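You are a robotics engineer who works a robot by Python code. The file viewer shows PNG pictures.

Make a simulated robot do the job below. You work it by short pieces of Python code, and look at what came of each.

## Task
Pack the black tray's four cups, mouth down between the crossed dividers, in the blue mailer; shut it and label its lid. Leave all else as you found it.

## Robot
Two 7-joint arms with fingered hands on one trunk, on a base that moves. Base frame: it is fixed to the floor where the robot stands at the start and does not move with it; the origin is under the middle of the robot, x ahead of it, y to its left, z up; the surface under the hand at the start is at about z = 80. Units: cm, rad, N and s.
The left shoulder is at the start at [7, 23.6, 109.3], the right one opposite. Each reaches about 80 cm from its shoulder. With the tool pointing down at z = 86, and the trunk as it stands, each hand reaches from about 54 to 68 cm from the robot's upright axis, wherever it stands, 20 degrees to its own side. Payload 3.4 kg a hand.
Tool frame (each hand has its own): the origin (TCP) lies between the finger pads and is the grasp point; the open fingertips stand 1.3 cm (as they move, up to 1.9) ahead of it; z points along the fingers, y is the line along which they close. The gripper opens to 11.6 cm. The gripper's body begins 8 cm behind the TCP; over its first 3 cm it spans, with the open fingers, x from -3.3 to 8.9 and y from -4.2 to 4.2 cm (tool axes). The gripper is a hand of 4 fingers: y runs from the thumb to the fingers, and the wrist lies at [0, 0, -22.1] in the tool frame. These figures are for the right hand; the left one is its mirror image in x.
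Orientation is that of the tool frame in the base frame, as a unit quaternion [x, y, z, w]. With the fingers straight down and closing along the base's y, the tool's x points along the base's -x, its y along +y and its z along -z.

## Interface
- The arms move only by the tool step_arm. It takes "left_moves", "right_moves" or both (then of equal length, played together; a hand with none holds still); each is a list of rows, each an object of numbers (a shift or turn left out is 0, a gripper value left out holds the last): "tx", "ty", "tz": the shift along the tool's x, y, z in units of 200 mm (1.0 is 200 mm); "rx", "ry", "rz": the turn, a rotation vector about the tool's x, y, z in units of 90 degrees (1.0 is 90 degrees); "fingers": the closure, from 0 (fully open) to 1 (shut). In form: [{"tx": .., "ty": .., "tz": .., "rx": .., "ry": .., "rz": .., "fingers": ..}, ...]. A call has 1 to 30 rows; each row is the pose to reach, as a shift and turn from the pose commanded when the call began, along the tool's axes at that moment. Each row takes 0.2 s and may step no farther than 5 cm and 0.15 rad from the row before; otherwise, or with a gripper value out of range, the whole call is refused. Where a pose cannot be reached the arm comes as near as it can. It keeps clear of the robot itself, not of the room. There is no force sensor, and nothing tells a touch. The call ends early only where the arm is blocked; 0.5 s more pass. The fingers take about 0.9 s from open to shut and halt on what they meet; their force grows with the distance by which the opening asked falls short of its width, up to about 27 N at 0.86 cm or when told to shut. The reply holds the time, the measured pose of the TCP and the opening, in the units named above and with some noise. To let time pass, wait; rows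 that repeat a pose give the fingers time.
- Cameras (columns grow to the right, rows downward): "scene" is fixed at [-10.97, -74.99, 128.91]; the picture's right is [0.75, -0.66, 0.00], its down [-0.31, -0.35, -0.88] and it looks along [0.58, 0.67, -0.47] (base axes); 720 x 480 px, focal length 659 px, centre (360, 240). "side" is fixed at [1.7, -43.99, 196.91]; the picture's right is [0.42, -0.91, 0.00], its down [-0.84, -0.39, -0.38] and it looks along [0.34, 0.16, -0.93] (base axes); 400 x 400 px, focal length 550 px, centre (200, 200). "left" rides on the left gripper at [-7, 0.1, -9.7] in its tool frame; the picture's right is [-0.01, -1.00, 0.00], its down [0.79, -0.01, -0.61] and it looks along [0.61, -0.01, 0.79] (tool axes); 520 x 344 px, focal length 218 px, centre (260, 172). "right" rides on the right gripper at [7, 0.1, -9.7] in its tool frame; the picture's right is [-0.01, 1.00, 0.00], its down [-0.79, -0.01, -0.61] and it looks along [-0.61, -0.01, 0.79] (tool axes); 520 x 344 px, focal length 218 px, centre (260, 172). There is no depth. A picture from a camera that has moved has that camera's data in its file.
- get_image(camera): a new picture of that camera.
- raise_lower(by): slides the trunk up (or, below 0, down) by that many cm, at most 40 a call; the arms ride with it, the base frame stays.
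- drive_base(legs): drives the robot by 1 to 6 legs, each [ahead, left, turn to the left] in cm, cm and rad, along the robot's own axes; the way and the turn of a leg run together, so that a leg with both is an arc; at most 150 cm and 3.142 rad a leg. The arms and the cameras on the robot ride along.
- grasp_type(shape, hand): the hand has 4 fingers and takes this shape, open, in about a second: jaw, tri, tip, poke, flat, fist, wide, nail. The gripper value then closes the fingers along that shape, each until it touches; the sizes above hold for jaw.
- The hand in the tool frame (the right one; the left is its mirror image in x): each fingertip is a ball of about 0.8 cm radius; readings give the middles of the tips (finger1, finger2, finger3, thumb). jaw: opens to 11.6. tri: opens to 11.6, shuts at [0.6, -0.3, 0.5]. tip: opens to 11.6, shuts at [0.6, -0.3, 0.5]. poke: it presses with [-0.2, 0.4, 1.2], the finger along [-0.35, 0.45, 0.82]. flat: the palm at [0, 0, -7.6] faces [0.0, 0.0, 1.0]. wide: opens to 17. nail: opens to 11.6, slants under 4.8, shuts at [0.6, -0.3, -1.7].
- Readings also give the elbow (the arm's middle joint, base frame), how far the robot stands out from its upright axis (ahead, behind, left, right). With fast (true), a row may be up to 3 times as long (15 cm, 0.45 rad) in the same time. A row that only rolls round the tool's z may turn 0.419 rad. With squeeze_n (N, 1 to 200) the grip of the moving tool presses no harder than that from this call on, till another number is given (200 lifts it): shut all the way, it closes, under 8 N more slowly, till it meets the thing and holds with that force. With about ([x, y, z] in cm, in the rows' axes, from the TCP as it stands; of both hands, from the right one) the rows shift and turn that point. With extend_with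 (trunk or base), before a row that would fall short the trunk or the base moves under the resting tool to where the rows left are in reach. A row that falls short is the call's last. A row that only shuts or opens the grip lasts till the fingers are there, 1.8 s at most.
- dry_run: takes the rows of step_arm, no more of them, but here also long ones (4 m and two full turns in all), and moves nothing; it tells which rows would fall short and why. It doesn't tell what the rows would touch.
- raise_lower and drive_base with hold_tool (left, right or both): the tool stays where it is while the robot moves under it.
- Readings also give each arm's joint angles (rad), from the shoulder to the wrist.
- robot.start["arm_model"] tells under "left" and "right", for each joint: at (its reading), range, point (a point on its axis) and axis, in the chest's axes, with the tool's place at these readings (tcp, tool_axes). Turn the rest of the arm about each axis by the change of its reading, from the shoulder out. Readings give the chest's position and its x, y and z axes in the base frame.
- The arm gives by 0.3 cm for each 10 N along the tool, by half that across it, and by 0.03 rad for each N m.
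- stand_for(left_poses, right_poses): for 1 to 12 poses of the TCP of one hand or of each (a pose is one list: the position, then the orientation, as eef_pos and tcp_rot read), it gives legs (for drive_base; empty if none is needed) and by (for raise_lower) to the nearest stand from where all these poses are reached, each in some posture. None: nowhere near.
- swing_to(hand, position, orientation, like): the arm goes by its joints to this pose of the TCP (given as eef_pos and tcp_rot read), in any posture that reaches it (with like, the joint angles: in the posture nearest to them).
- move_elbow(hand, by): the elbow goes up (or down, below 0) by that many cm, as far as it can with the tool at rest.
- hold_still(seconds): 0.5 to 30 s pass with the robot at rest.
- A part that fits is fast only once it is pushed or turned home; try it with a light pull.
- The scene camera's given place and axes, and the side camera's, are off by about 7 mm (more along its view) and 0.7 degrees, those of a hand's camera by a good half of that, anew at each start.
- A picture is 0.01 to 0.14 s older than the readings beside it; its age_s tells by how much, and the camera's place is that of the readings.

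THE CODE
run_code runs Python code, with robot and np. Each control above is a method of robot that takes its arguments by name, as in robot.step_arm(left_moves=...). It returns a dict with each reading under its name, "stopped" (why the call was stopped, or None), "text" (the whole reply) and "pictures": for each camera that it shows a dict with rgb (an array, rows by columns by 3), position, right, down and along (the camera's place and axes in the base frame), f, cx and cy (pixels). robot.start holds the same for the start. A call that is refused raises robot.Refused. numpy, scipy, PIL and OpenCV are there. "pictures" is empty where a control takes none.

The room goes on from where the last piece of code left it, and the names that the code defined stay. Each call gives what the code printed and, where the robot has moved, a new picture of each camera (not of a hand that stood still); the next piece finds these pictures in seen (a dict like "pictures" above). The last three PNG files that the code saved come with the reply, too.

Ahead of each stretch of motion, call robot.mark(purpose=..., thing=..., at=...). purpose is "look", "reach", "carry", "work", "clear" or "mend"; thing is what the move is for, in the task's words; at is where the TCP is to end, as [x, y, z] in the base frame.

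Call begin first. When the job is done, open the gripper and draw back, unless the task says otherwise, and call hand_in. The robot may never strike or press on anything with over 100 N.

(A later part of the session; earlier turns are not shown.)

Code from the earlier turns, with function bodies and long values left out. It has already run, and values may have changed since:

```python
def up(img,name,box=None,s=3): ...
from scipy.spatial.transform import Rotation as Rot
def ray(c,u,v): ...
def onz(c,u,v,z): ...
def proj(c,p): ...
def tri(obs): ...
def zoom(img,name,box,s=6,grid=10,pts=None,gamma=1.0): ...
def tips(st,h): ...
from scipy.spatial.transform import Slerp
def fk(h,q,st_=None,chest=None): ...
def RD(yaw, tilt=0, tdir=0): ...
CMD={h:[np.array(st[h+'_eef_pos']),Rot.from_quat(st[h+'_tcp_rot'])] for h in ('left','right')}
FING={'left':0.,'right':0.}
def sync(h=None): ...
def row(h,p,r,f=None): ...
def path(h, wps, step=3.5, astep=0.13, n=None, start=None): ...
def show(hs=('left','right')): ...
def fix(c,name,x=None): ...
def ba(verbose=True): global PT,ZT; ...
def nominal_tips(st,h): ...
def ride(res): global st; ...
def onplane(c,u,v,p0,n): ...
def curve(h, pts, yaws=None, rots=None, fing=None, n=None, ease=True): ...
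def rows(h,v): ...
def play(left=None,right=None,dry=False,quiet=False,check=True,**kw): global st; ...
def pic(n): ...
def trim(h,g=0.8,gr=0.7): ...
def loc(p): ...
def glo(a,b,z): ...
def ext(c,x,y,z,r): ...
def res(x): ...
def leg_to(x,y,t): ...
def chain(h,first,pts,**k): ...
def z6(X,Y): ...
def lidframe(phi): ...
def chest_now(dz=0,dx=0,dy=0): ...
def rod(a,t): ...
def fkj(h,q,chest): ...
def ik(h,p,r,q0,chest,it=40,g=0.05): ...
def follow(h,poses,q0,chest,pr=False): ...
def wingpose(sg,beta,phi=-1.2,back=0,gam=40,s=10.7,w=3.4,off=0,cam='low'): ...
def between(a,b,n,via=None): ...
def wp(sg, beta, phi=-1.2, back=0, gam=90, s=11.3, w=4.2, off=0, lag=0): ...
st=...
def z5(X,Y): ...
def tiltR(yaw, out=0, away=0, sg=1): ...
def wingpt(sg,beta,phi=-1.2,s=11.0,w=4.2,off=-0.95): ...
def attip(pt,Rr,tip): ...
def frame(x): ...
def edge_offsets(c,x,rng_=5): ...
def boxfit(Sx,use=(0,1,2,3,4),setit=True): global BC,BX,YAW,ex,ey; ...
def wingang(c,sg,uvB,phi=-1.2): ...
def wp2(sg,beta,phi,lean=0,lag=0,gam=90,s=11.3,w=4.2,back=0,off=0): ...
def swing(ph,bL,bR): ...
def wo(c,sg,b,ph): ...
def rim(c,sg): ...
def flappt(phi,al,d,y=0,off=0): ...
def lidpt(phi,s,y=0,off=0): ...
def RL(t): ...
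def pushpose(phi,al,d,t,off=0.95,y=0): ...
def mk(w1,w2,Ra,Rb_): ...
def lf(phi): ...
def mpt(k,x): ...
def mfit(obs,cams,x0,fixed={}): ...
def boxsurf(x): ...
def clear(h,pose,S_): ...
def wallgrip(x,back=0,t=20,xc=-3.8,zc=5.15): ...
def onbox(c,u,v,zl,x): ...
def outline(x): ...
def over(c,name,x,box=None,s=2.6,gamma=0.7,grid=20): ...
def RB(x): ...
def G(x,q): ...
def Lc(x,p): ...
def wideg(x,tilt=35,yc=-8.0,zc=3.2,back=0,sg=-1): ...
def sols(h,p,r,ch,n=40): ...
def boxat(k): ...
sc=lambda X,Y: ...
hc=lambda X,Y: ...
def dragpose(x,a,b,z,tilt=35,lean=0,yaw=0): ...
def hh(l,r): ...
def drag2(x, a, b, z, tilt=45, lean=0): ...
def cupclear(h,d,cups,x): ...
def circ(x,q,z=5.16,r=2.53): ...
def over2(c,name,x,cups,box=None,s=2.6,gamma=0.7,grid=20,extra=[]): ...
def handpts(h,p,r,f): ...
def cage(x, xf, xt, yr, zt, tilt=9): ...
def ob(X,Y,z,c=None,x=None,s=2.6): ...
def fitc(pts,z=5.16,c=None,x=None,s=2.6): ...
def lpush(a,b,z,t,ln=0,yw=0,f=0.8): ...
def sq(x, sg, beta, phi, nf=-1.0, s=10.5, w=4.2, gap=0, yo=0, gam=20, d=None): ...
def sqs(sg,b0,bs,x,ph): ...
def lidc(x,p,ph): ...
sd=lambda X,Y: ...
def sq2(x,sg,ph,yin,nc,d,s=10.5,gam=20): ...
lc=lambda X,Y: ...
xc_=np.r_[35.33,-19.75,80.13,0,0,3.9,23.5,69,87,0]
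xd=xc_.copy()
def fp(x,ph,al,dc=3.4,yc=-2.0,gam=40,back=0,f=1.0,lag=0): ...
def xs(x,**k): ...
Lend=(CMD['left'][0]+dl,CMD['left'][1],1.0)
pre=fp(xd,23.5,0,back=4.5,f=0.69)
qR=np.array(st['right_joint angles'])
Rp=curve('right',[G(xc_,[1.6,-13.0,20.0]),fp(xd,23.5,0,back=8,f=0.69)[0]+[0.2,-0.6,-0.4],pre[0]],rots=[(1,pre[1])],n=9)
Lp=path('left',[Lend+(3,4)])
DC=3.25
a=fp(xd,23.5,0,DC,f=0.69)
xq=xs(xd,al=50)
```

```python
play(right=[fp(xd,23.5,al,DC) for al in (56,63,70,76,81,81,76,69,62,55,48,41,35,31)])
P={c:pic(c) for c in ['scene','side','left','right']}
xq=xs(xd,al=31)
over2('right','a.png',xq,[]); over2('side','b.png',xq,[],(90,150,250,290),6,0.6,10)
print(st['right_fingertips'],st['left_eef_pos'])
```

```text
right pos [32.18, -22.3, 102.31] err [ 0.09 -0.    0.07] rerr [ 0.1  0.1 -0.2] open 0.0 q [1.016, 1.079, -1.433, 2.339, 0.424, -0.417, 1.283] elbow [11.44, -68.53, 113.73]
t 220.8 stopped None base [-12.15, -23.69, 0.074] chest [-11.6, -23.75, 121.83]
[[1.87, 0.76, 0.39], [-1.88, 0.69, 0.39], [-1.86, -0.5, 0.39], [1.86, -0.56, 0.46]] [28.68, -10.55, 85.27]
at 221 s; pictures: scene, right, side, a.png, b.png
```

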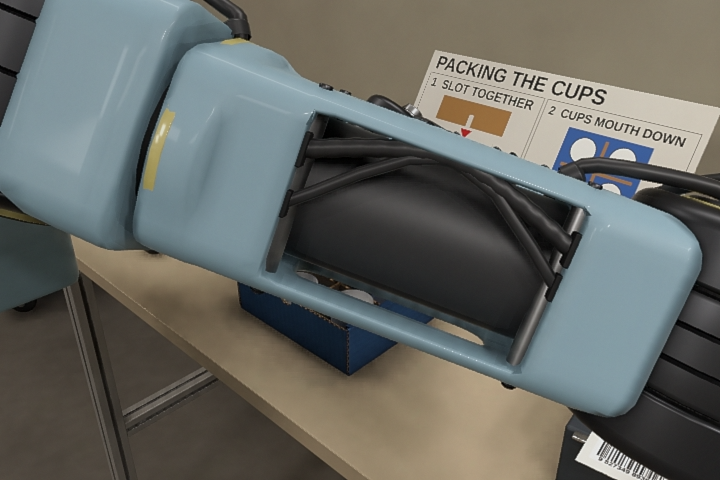

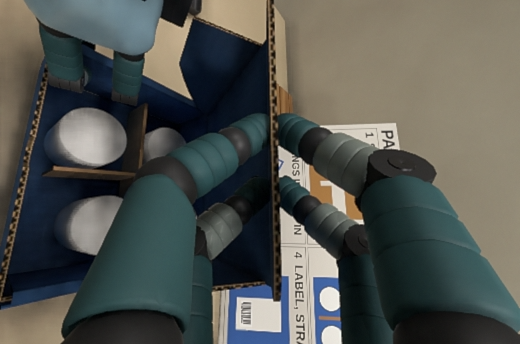

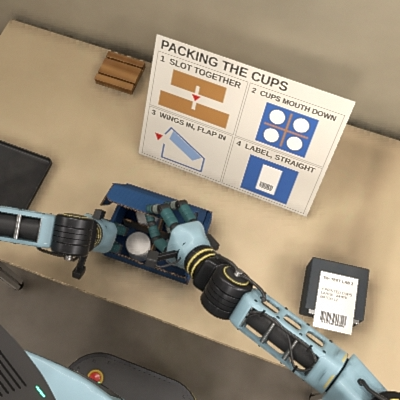

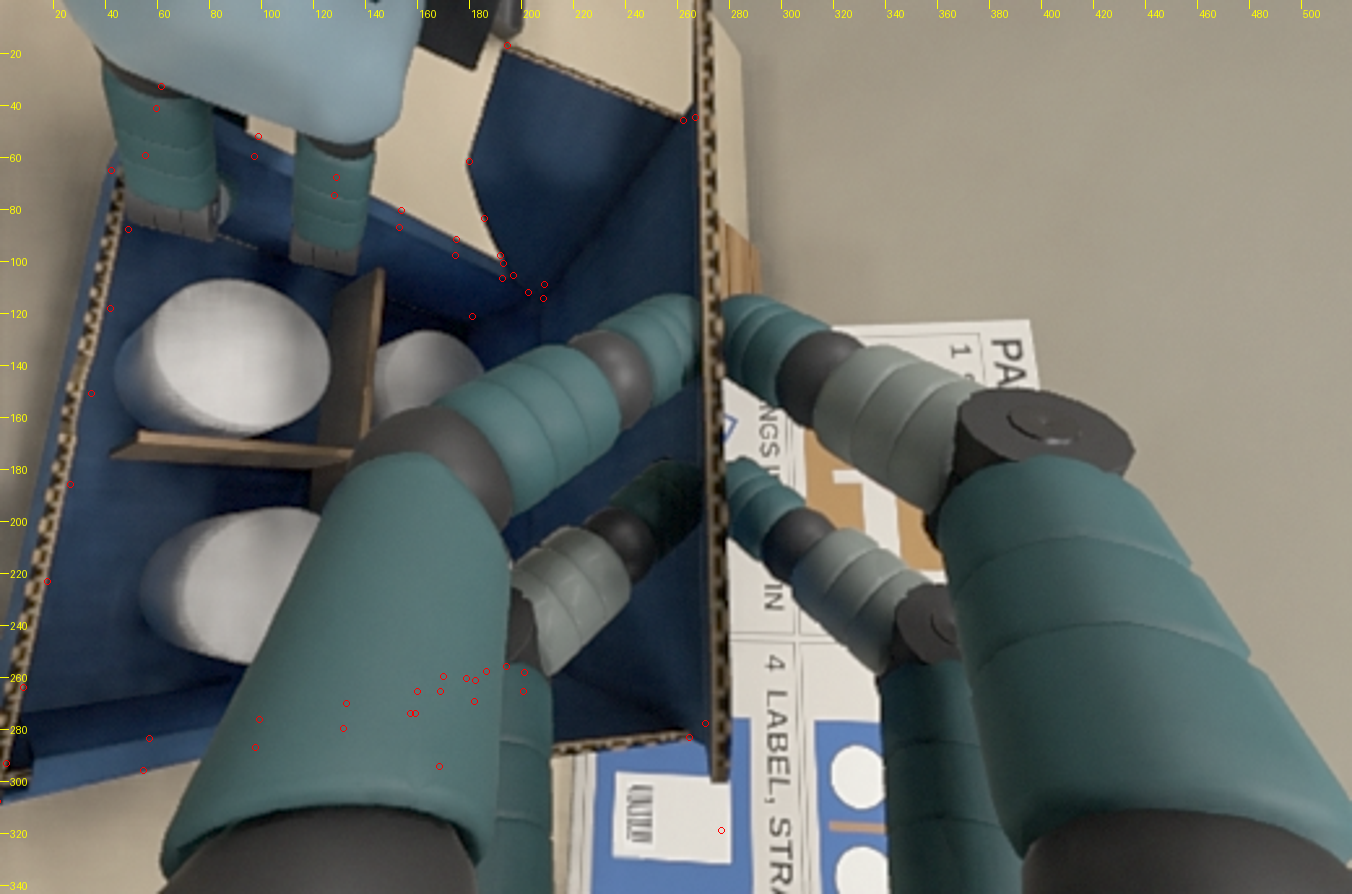

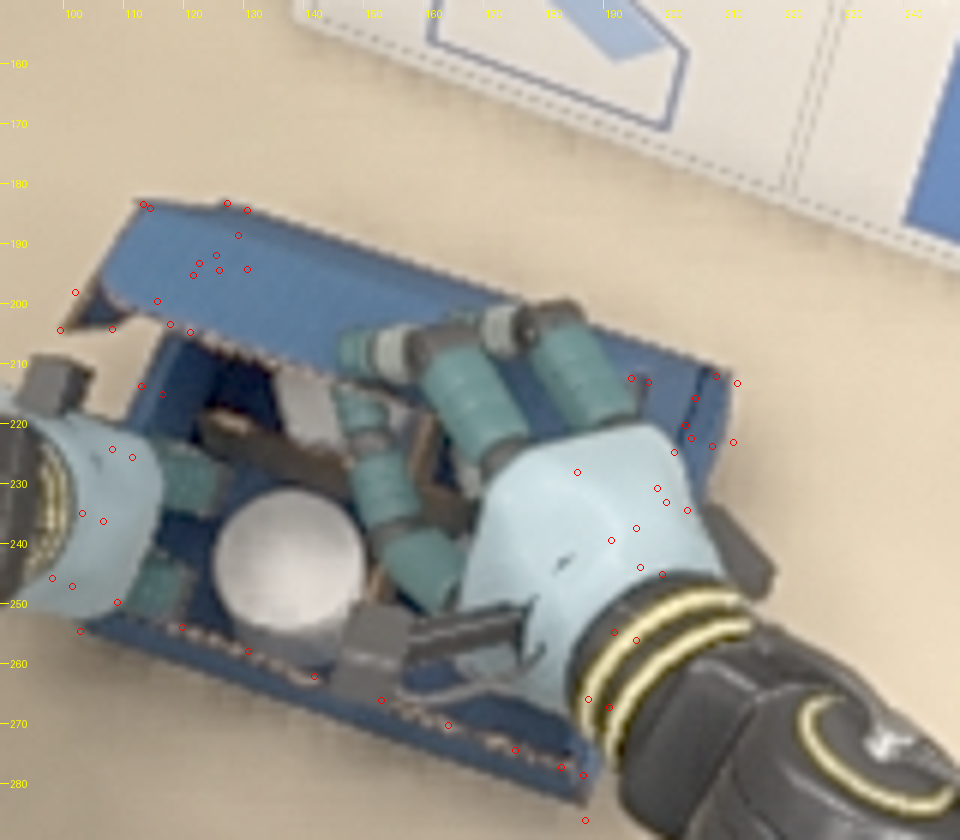

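```python
xq=xs(xd,al=31); SF=boxsurf(xq); PH=23.5
Rnow=(np.array(st['right_eef_pos']),CMD['right'][1],0.97)
preL=sq(xd,1,69,PH,yo=2.6,d=5.4,w=4.0)
p0,r0=CMD['left']
sl=Slerp([0,1],Rot.concatenate([r0,preL[1]]))
Lp=chain('left',[(p0,r0,0.8,3,1),(p0-r0.apply([0,0,3.6]),r0,0.78,1.8)],[G(xd,[-6.3,13.0,11.5]),G(xd,[-3.0,16.0,14.0]),preL[0]],rots=[(0,sl(0.3)),(1,sl(0.68)),(2,preL[1])],fing=[(1,preL[2])])
print(len(Lp),[ (min(clear('left',d,SF).items(),key=lambda a:a[1])) for d in Lp],min(hh(d,Rnow) for d in Lp))
wk=[sq(xd,1,b,PH,d=5.4,w=4.0) for b in (69,80,91,102,112,120)]+[sq2(xd,1,PH,2.5,0.8,3.75)]
print([hh(d,Rnow) for d in wk],[clear('left',d,SF)['flap'] for d in wk])
o=follow('left',Lp+wk,np.array(st['left_joint angles']),chest_now()); print(o[:3],o[3][-1].round(2))
play(left=Lp+wk,dry=True)
```

```text
18 [('front', 0.4), ('front', 0.5), ('front', 0.7), ('front', 1.0), ('front', 2.0), ('Lw', 2.0), ('Lw', 1.2), ('Lw', 1.2), ('Lw', 1.7), ('Lw', 2.4), ('Lw', 2.7), ('Lw', 2.2), ('Lw', 2.1), ('Lw', 2.5), ('Lw', 3.2), ('Lw', 3.2), ('Lw', 2.5), ('Lw', 2.4)] 7.0
[np.float64(12.7), np.float64(12.1), np.float64(11.5), np.float64(10.9), np.float64(10.4), np.float64(10.0), np.float64(9.1)] [4.8, 4.3, 4.0, 3.8, 3.7, 3.6, 3.3]
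(np.float64(0.13), np.int64(7), np.float64(0.0)) [ 1.21  0.97 -1.74  1.62 -0.2   0.66  2.38]
every row is in reach
left fingertips at the last pose, as now bent (base frame): [[36.2, -13.3, 96.2], [37.5, -11.9, 92.9], [35.7, -11.9, 92.2], [34.5, -13.4, 95.4]]
at 221 s; pictures: scene, side
```

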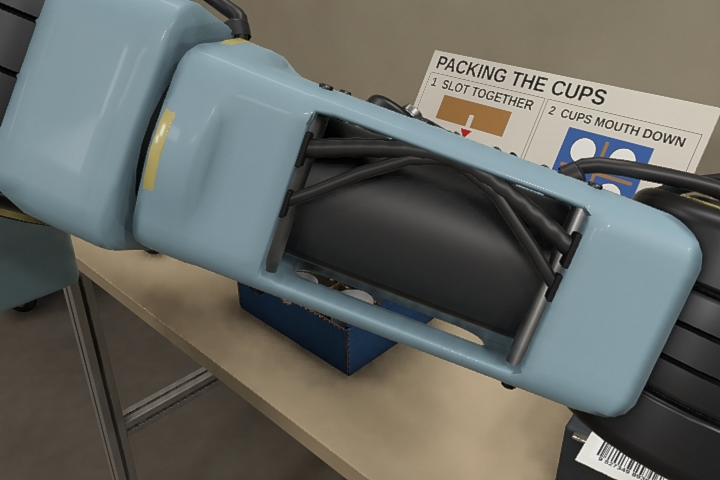

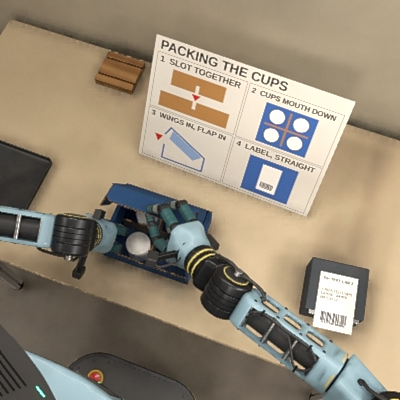

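```python
robot.mark(purpose="reach",thing="left wing of the mailer's lid",at=[float(v) for v in wk[0][0]])
play(left=Lp,right=[(CMD['right'][0],CMD['right'][1],1.0)],squeeze_n=27)
P={c:pic(c) for c in ['scene','side','left','right']}
over2('left','a.png',xq,[]); over2('side','b.png',xq,[],(70,150,230,290),6,0.6,10)
```

```text
left pos [35.08, -5.03, 95.24] err [-0.14  0.15  0.08] rerr [-0.3 -0.2  0.2] open 3.69 q [0.55, 1.031, -0.848, 1.593, -0.717, 0.972, 2.683] elbow [1.61, 22.95, 109.36]
right pos [32.16, -22.29, 102.3] err [0.07 0.01 0.06] rerr [-0.   0.1 -0.2] open 0.0 q [1.014, 1.082, -1.431, 2.34, 0.422, -0.417, 1.283] elbow [11.44, -68.53, 113.73]
t 226.3 stopped None base [-12.15, -23.69, 0.074] chest [-11.46, -23.71, 121.74]
at 226 s; pictures: scene, left, side, a.png, b.png
```

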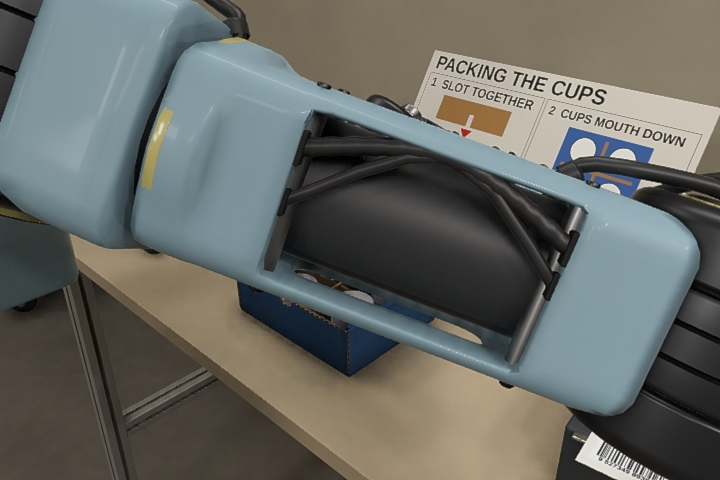

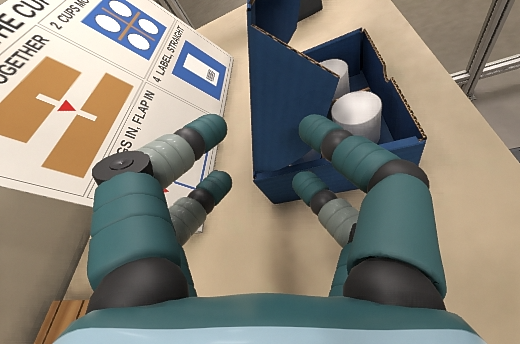

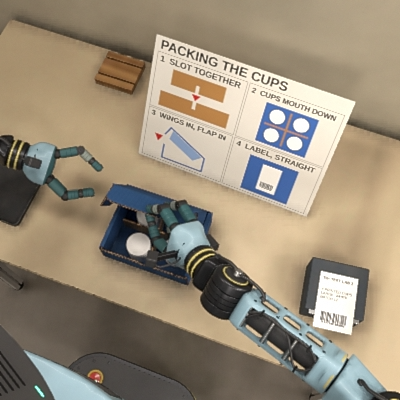

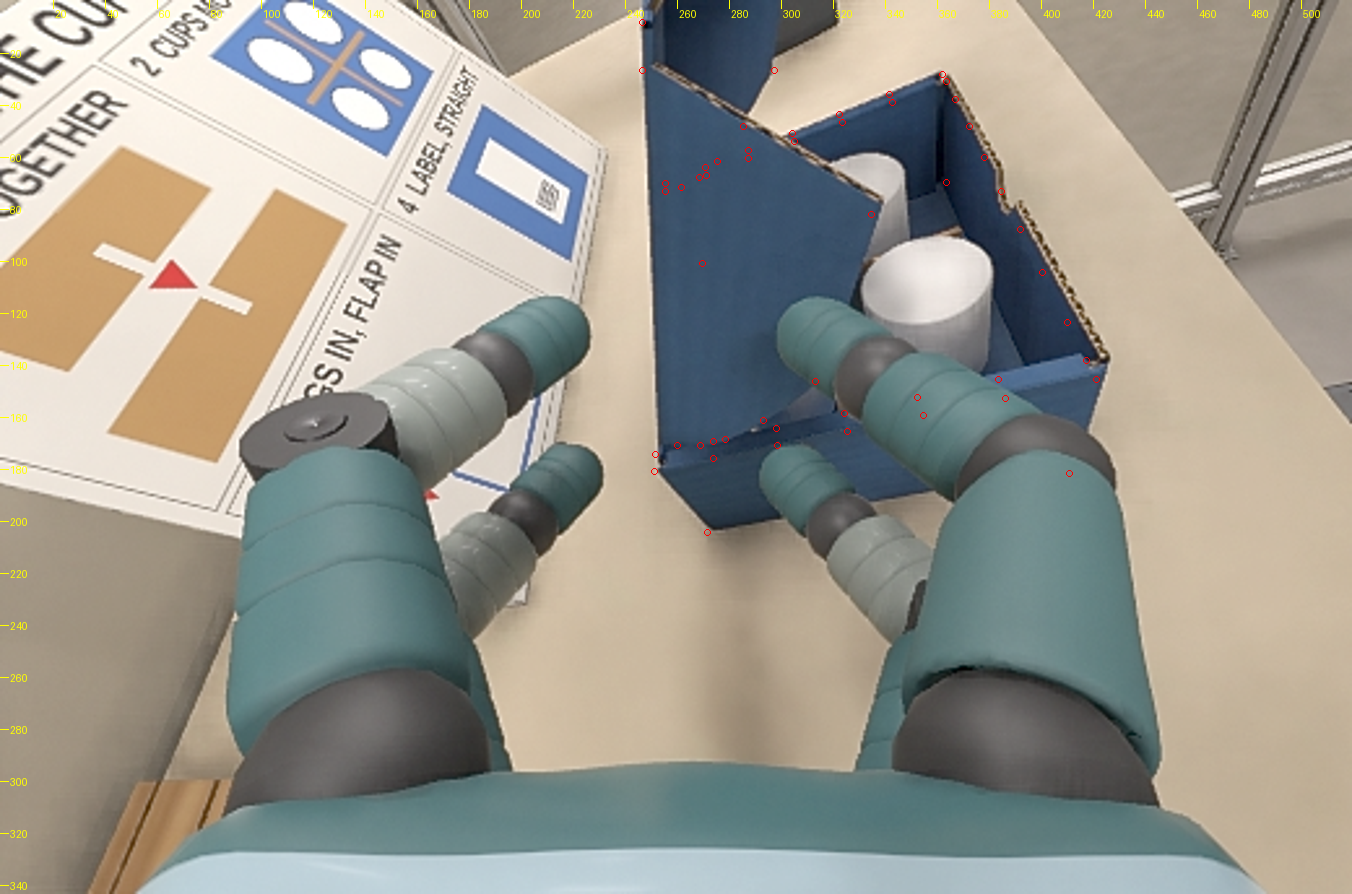

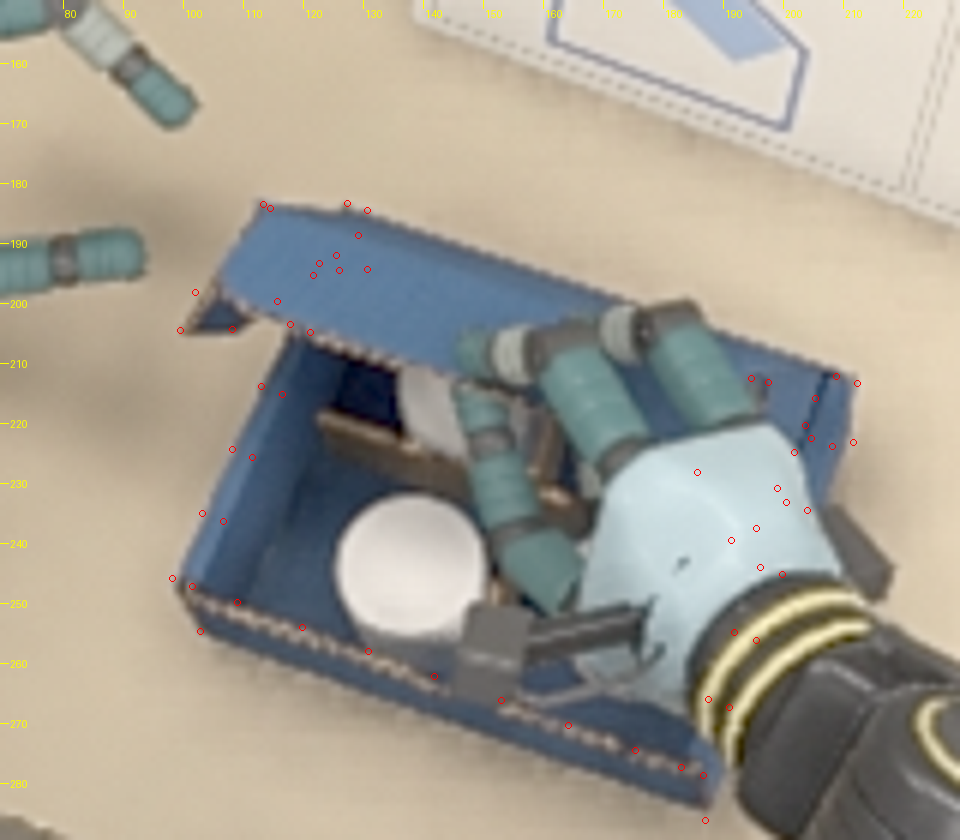

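```python
fL=FING['left']
Lp=path('left',[sq(xd,1,72,PH,d=5.4,w=4.0,yo=0.3)[:2]+(fL,1.5)])+[sq(xd,1,b,PH,d=5.4,w=4.0)[:2]+(fL,) for b in (80,90,100,110,119,126)]
robot.mark(purpose="work",thing="left wing of the mailer's lid",at=[float(v) for v in sq2(xd,1,PH,2.5,0.8,3.75)[0]])
play(left=Lp)
P={c:pic(c) for c in ['scene','side','left','right']}
xq=xs(xd,al=31,bL=122)
over2('left','a.png',xq,[]); over2('side','b.png',xq,[],(70,150,230,290),6,0.6,10)
print(lidc(xd,tips(st,'left'),PH),st['left_fingertips'],st['right_fingertips'])
```

```text
left pos [35.52, -11.35, 94.23] err [-0.14  0.16  0.04] rerr [-0.3 -0.   0.1] open 4.03 q [0.597, 0.923, -0.935, 1.641, -0.824, 0.834, 2.77] elbow [3.64, 21.59, 107.63]
t 228.6 stopped None base [-12.15, -23.69, 0.074] chest [-11.47, -23.75, 121.74]
[[10.53  7.25 -1.53]
 [ 7.02  8.63 -1.54]
 [ 6.98  8.53  3.88]
 [10.49  7.29  4.04]] [[-1.87, 2.71, 0.53], [1.9, 2.73, 0.41], [1.91, -2.69, 0.5], [-1.82, -2.86, 0.48]] [[1.87, 0.76, 0.39], [-1.88, 0.69, 0.39], [-1.86, -0.5, 0.39], [1.78, -0.58, 0.41]]
at 229 s; pictures: scene, left, side, a.png, b.png
```

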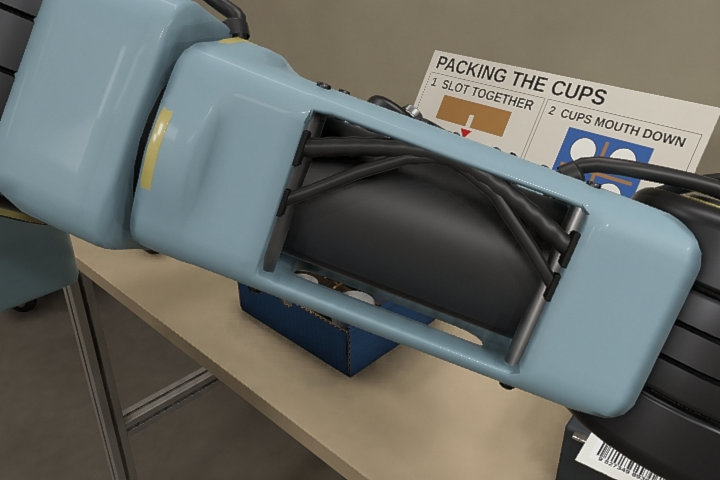

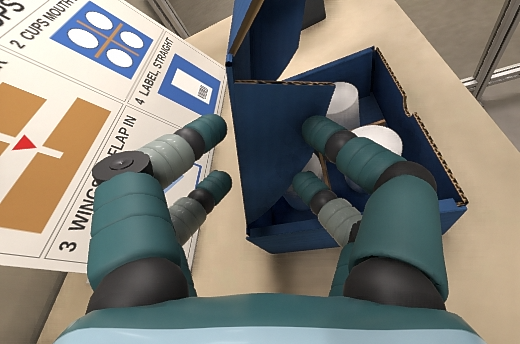

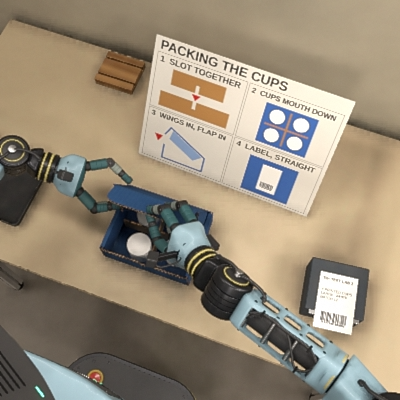

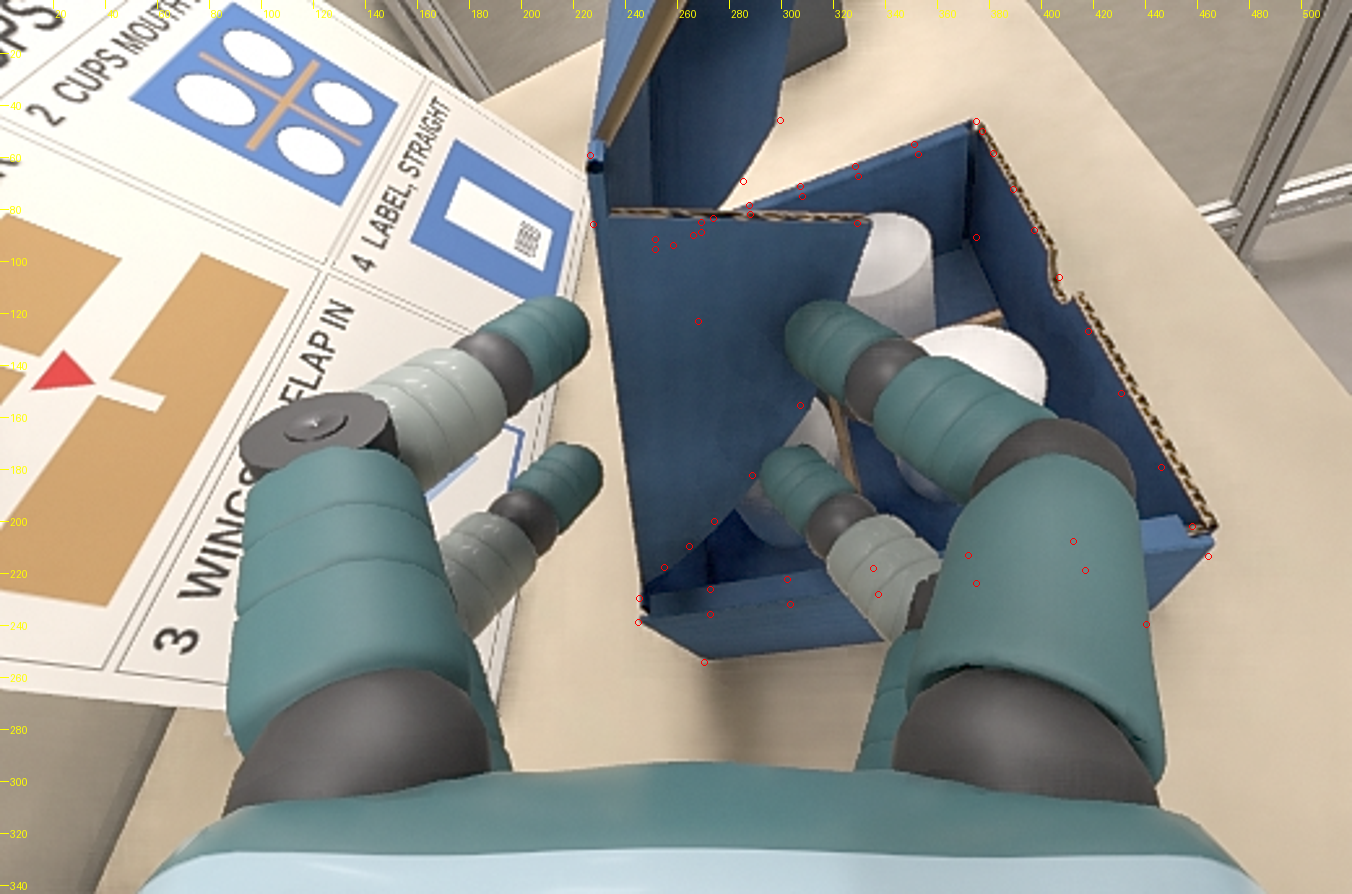

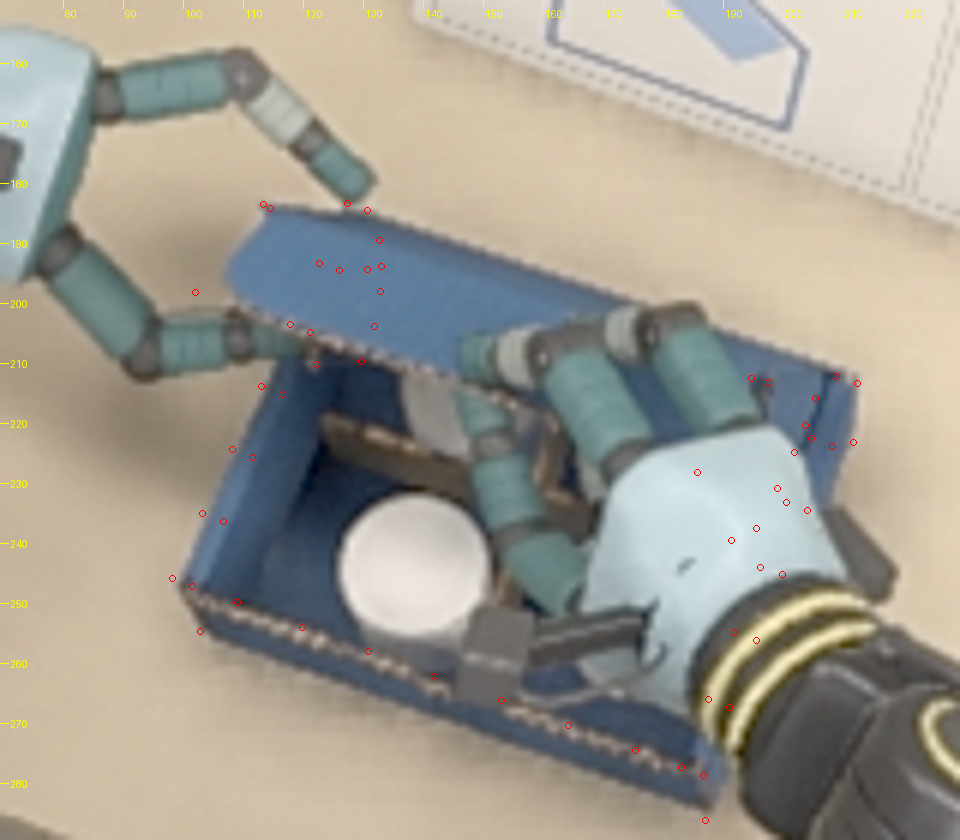

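```python
Lp=[sq2(xd,1,PH,2.1,1.0,5.4)[:2]+(fL,),sq2(xd,1,PH,2.45,0.8,4.85),sq2(xd,1,PH,2.6,0.55,4.35),sq2(xd,1,PH,2.6,0.3,3.9)]
play(left=Lp,squeeze_n=27)
P={c:pic(c) for c in ['scene','side','left','right']}
xq=xs(xd,al=31,bL=158)
over2('left','a.png',xq,[]); over2('side','b.png',xq,[],(70,150,230,290),6,0.6,10)
print(lidc(xd,tips(st,'left'),PH),st['left_fingertips'],st['right_fingertips'])
```

```text
left pos [36.35, -12.44, 94.47] err [-0.09  0.02 -0.03] rerr [-0.2 -0.1  0.1] open 2.38 q [0.627, 0.89, -0.953, 1.621, -0.845, 0.826, 2.794] elbow [4.6, 20.66, 107.23]
t 230.1 stopped None base [-12.15, -23.69, 0.074] chest [-11.43, -23.75, 121.74]
[[10.53  6.27 -1.12]
 [ 6.98  7.57 -1.13]
 [ 6.94  7.65  1.73]
 [10.4   6.16  2.36]] [[-1.89, 1.52, 0.34], [1.89, 1.53, 0.32], [1.95, -1.33, 0.25], [-1.81, -1.96, 0.47]] [[1.87, 0.76, 0.39], [-1.92, 0.72, 0.3], [-1.86, -0.5, 0.39], [1.78, -0.58, 0.41]]
at 230 s; pictures: scene, left, side, a.png, b.png
```

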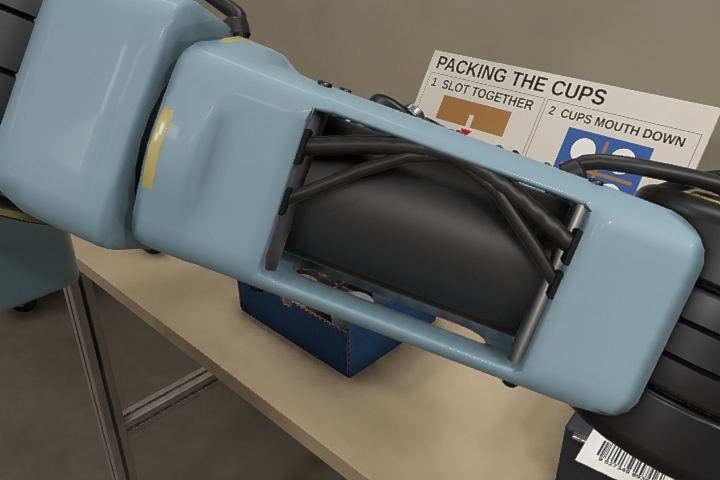

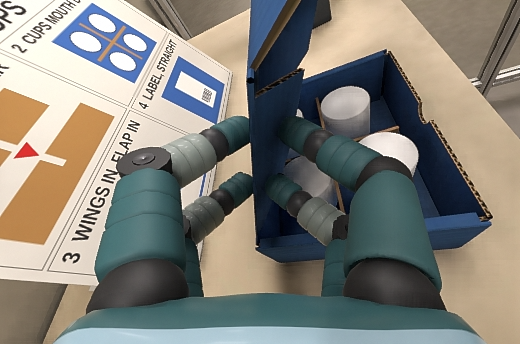

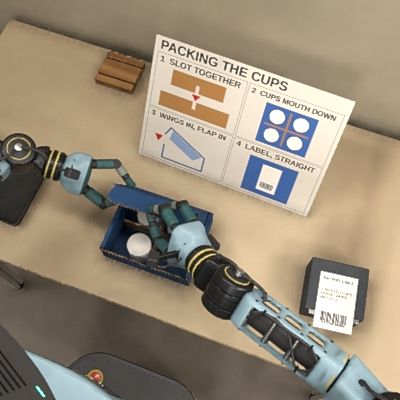

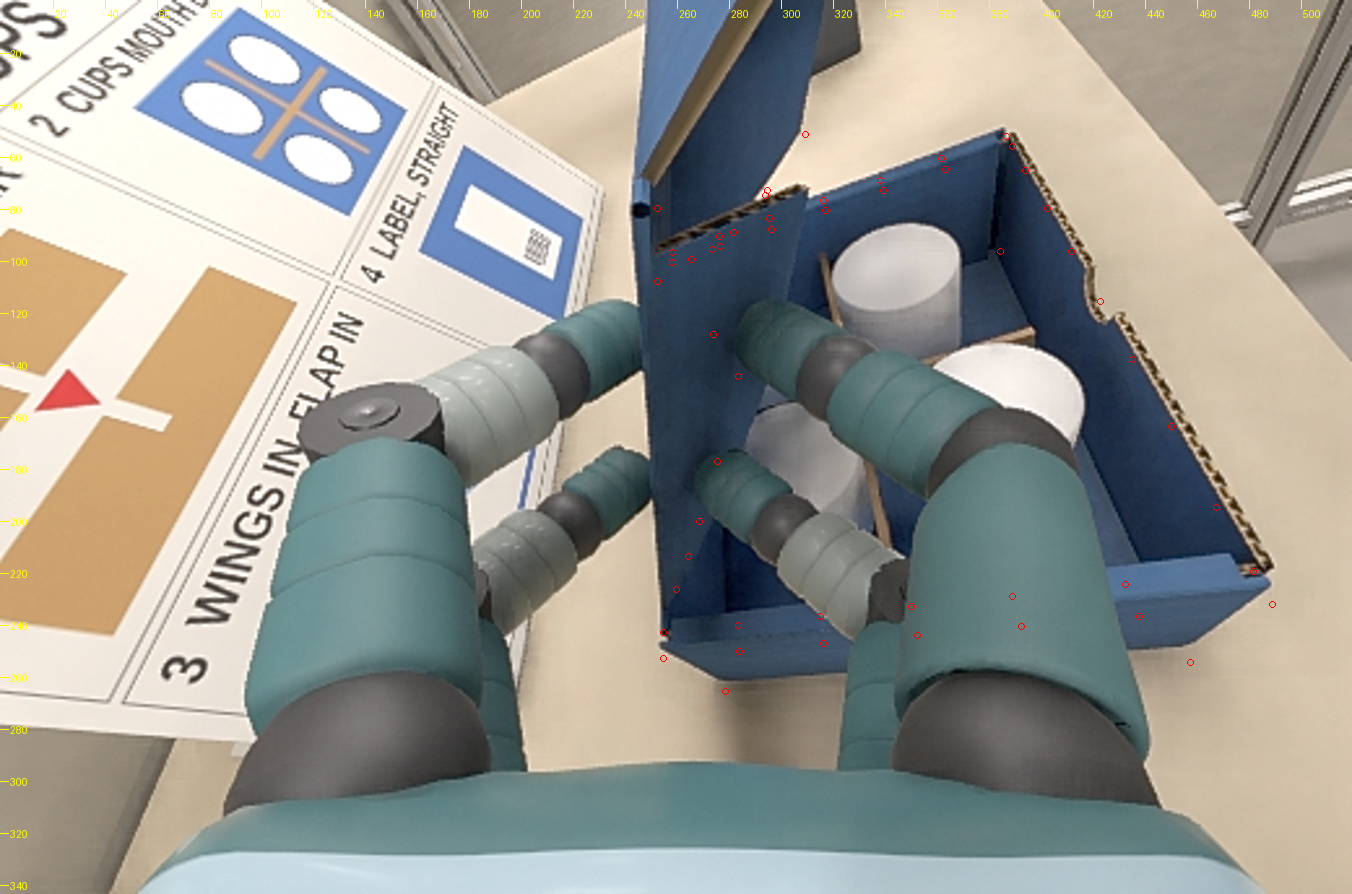

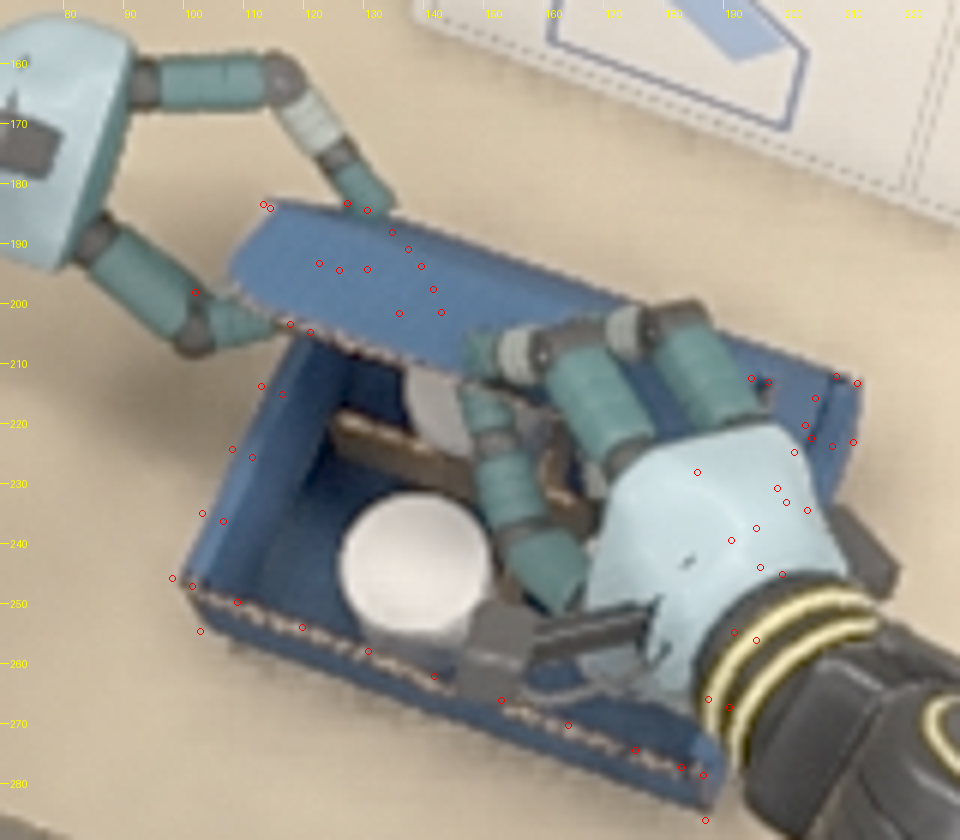

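```python
cams={c:fix(P[c],c) for c in P}
obs=[(('b',-7.75,9.9,6.37),'left',hc(1271,582)),(('b',7.75,9.9,6.37),'left',hc(660,646)),(('b',7.75,9.9,0),'left',hc(718,680)),(('b',-7.75,9.9,0),'left',hc(1187,645)),(('w',1,12.3,5.35),'left',hc(805,188)),(('w',1,14.25,0),'left',hc(648,252)),(('l',14.93,8.75),'left',hc(640,210)),(('b',-7.75,-9.9,6.37),'left',hc(1003,128))]
x6=mfit(obs,cams,np.r_[xd[:6],23,150,87,31],fixed={2:80.13})
print(lidc(x6,tips(st,'left'),x6[6]))
```

```text
x [ 3.310e+01 -2.020e+01  8.020e+01  1.000e-01  2.000e-01  4.200e+00
  2.290e+01  1.475e+02  8.700e+01  3.100e+01]
[(2, [3.0, 1.0])]
[[10.47  6.61 -1.  ]
 [ 6.91  7.9  -1.06]
 [ 6.84  7.99  1.8 ]
 [10.3   6.52  2.48]]
at 230 s; pictures: none, as the robot has not moved
```

```python
play(left=[sq2(xd,1,PH,2.65,0.05,3.3)])
P={c:pic(c) for c in ['scene','side','left','right']}
over2('left','a.png',xs(x6,bL=159),[])
print(lidc(x6,tips(st,'left'),x6[6]),st['left_fingertips'])
```

```text
left pos [36.56, -12.49, 94.5] err [-0.12  0.01 -0.1 ] rerr [-0.2 -0.1  0.2] open 1.81 q [0.634, 0.883, -0.955, 1.613, -0.845, 0.831, 2.796] elbow [4.63, 20.76, 107.29]
t 231.6 stopped None base [-12.15, -23.69, 0.074] chest [-11.59, -23.78, 121.73]
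[[10.44  6.63 -0.98]
 [ 6.86  7.84 -1.01]
 [ 6.85  7.91  1.38]
 [10.27  6.42  1.94]] [[-1.89, 1.3, 0.25], [1.89, 1.28, 0.32], [1.89, -1.11, 0.24], [-1.84, -1.62, 0.49]]
at 232 s; pictures: scene, side, a.png
```

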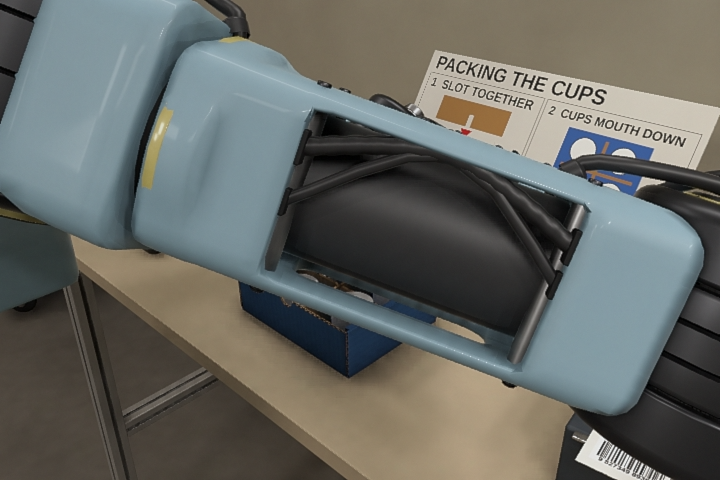

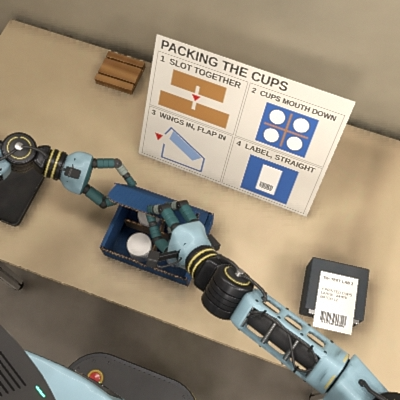

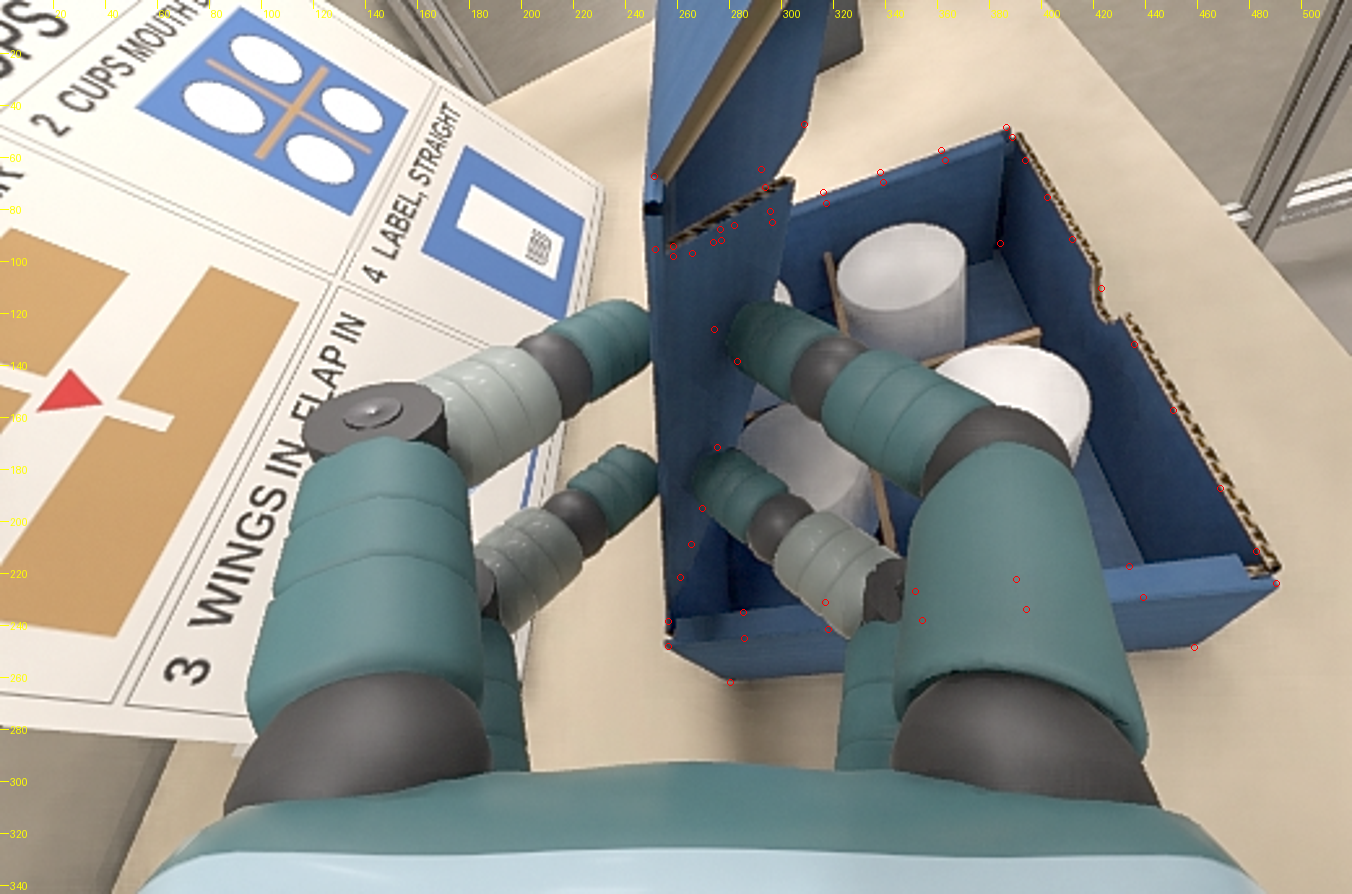

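```python
play(left=[sq2(xd,1,PH,2.65,-0.1,2.9)],quiet=True)
Pq=pic('left'); print(lidc(x6,tips(st,'left'),x6[6]))
Lp=[sq2(xd,1,PH,2.4,0.75,5.0),sq2(xd,1,PH,1.7,1.0,5.0),sq2(xd,1,PH,0.5,1.2,5.0),sq2(xd,1,PH,-1.0,1.2,5.0),sq2(xd,1,PH,-2.6,0.6,5.0)]
robot.mark(purpose="clear",thing="left wing of the mailer's lid",at=[float(v) for v in Lp[-1][0]])
play(left=Lp)
P={c:pic(c) for c in ['scene','side','left','right']}
xq=xs(x6,bL=85)
over2('left','a.png',xq,[]); over2('side','b.png',xq,[],(70,150,230,290),6,0.6,10); over2('right','c.png',xq,[])
```

```text
[[10.54  6.81 -0.82]
 [ 6.87  8.05 -0.87]
 [ 6.83  7.93  0.83]
 [10.27  6.67  1.23]]
left pos [35.84, -7.15, 94.3] err [ 0.02  0.14 -0.08] rerr [-0.3 -0.   0.1] open 3.46 q [0.583, 0.979, -0.892, 1.578, -0.749, 0.934, 2.698] elbow [2.98, 22.49, 108.38]
t 234.1 stopped None base [-12.15, -23.69, 0.074] chest [-11.62, -23.76, 121.73]
at 234 s; pictures: scene, left, side, a.png, b.png, c.png
```

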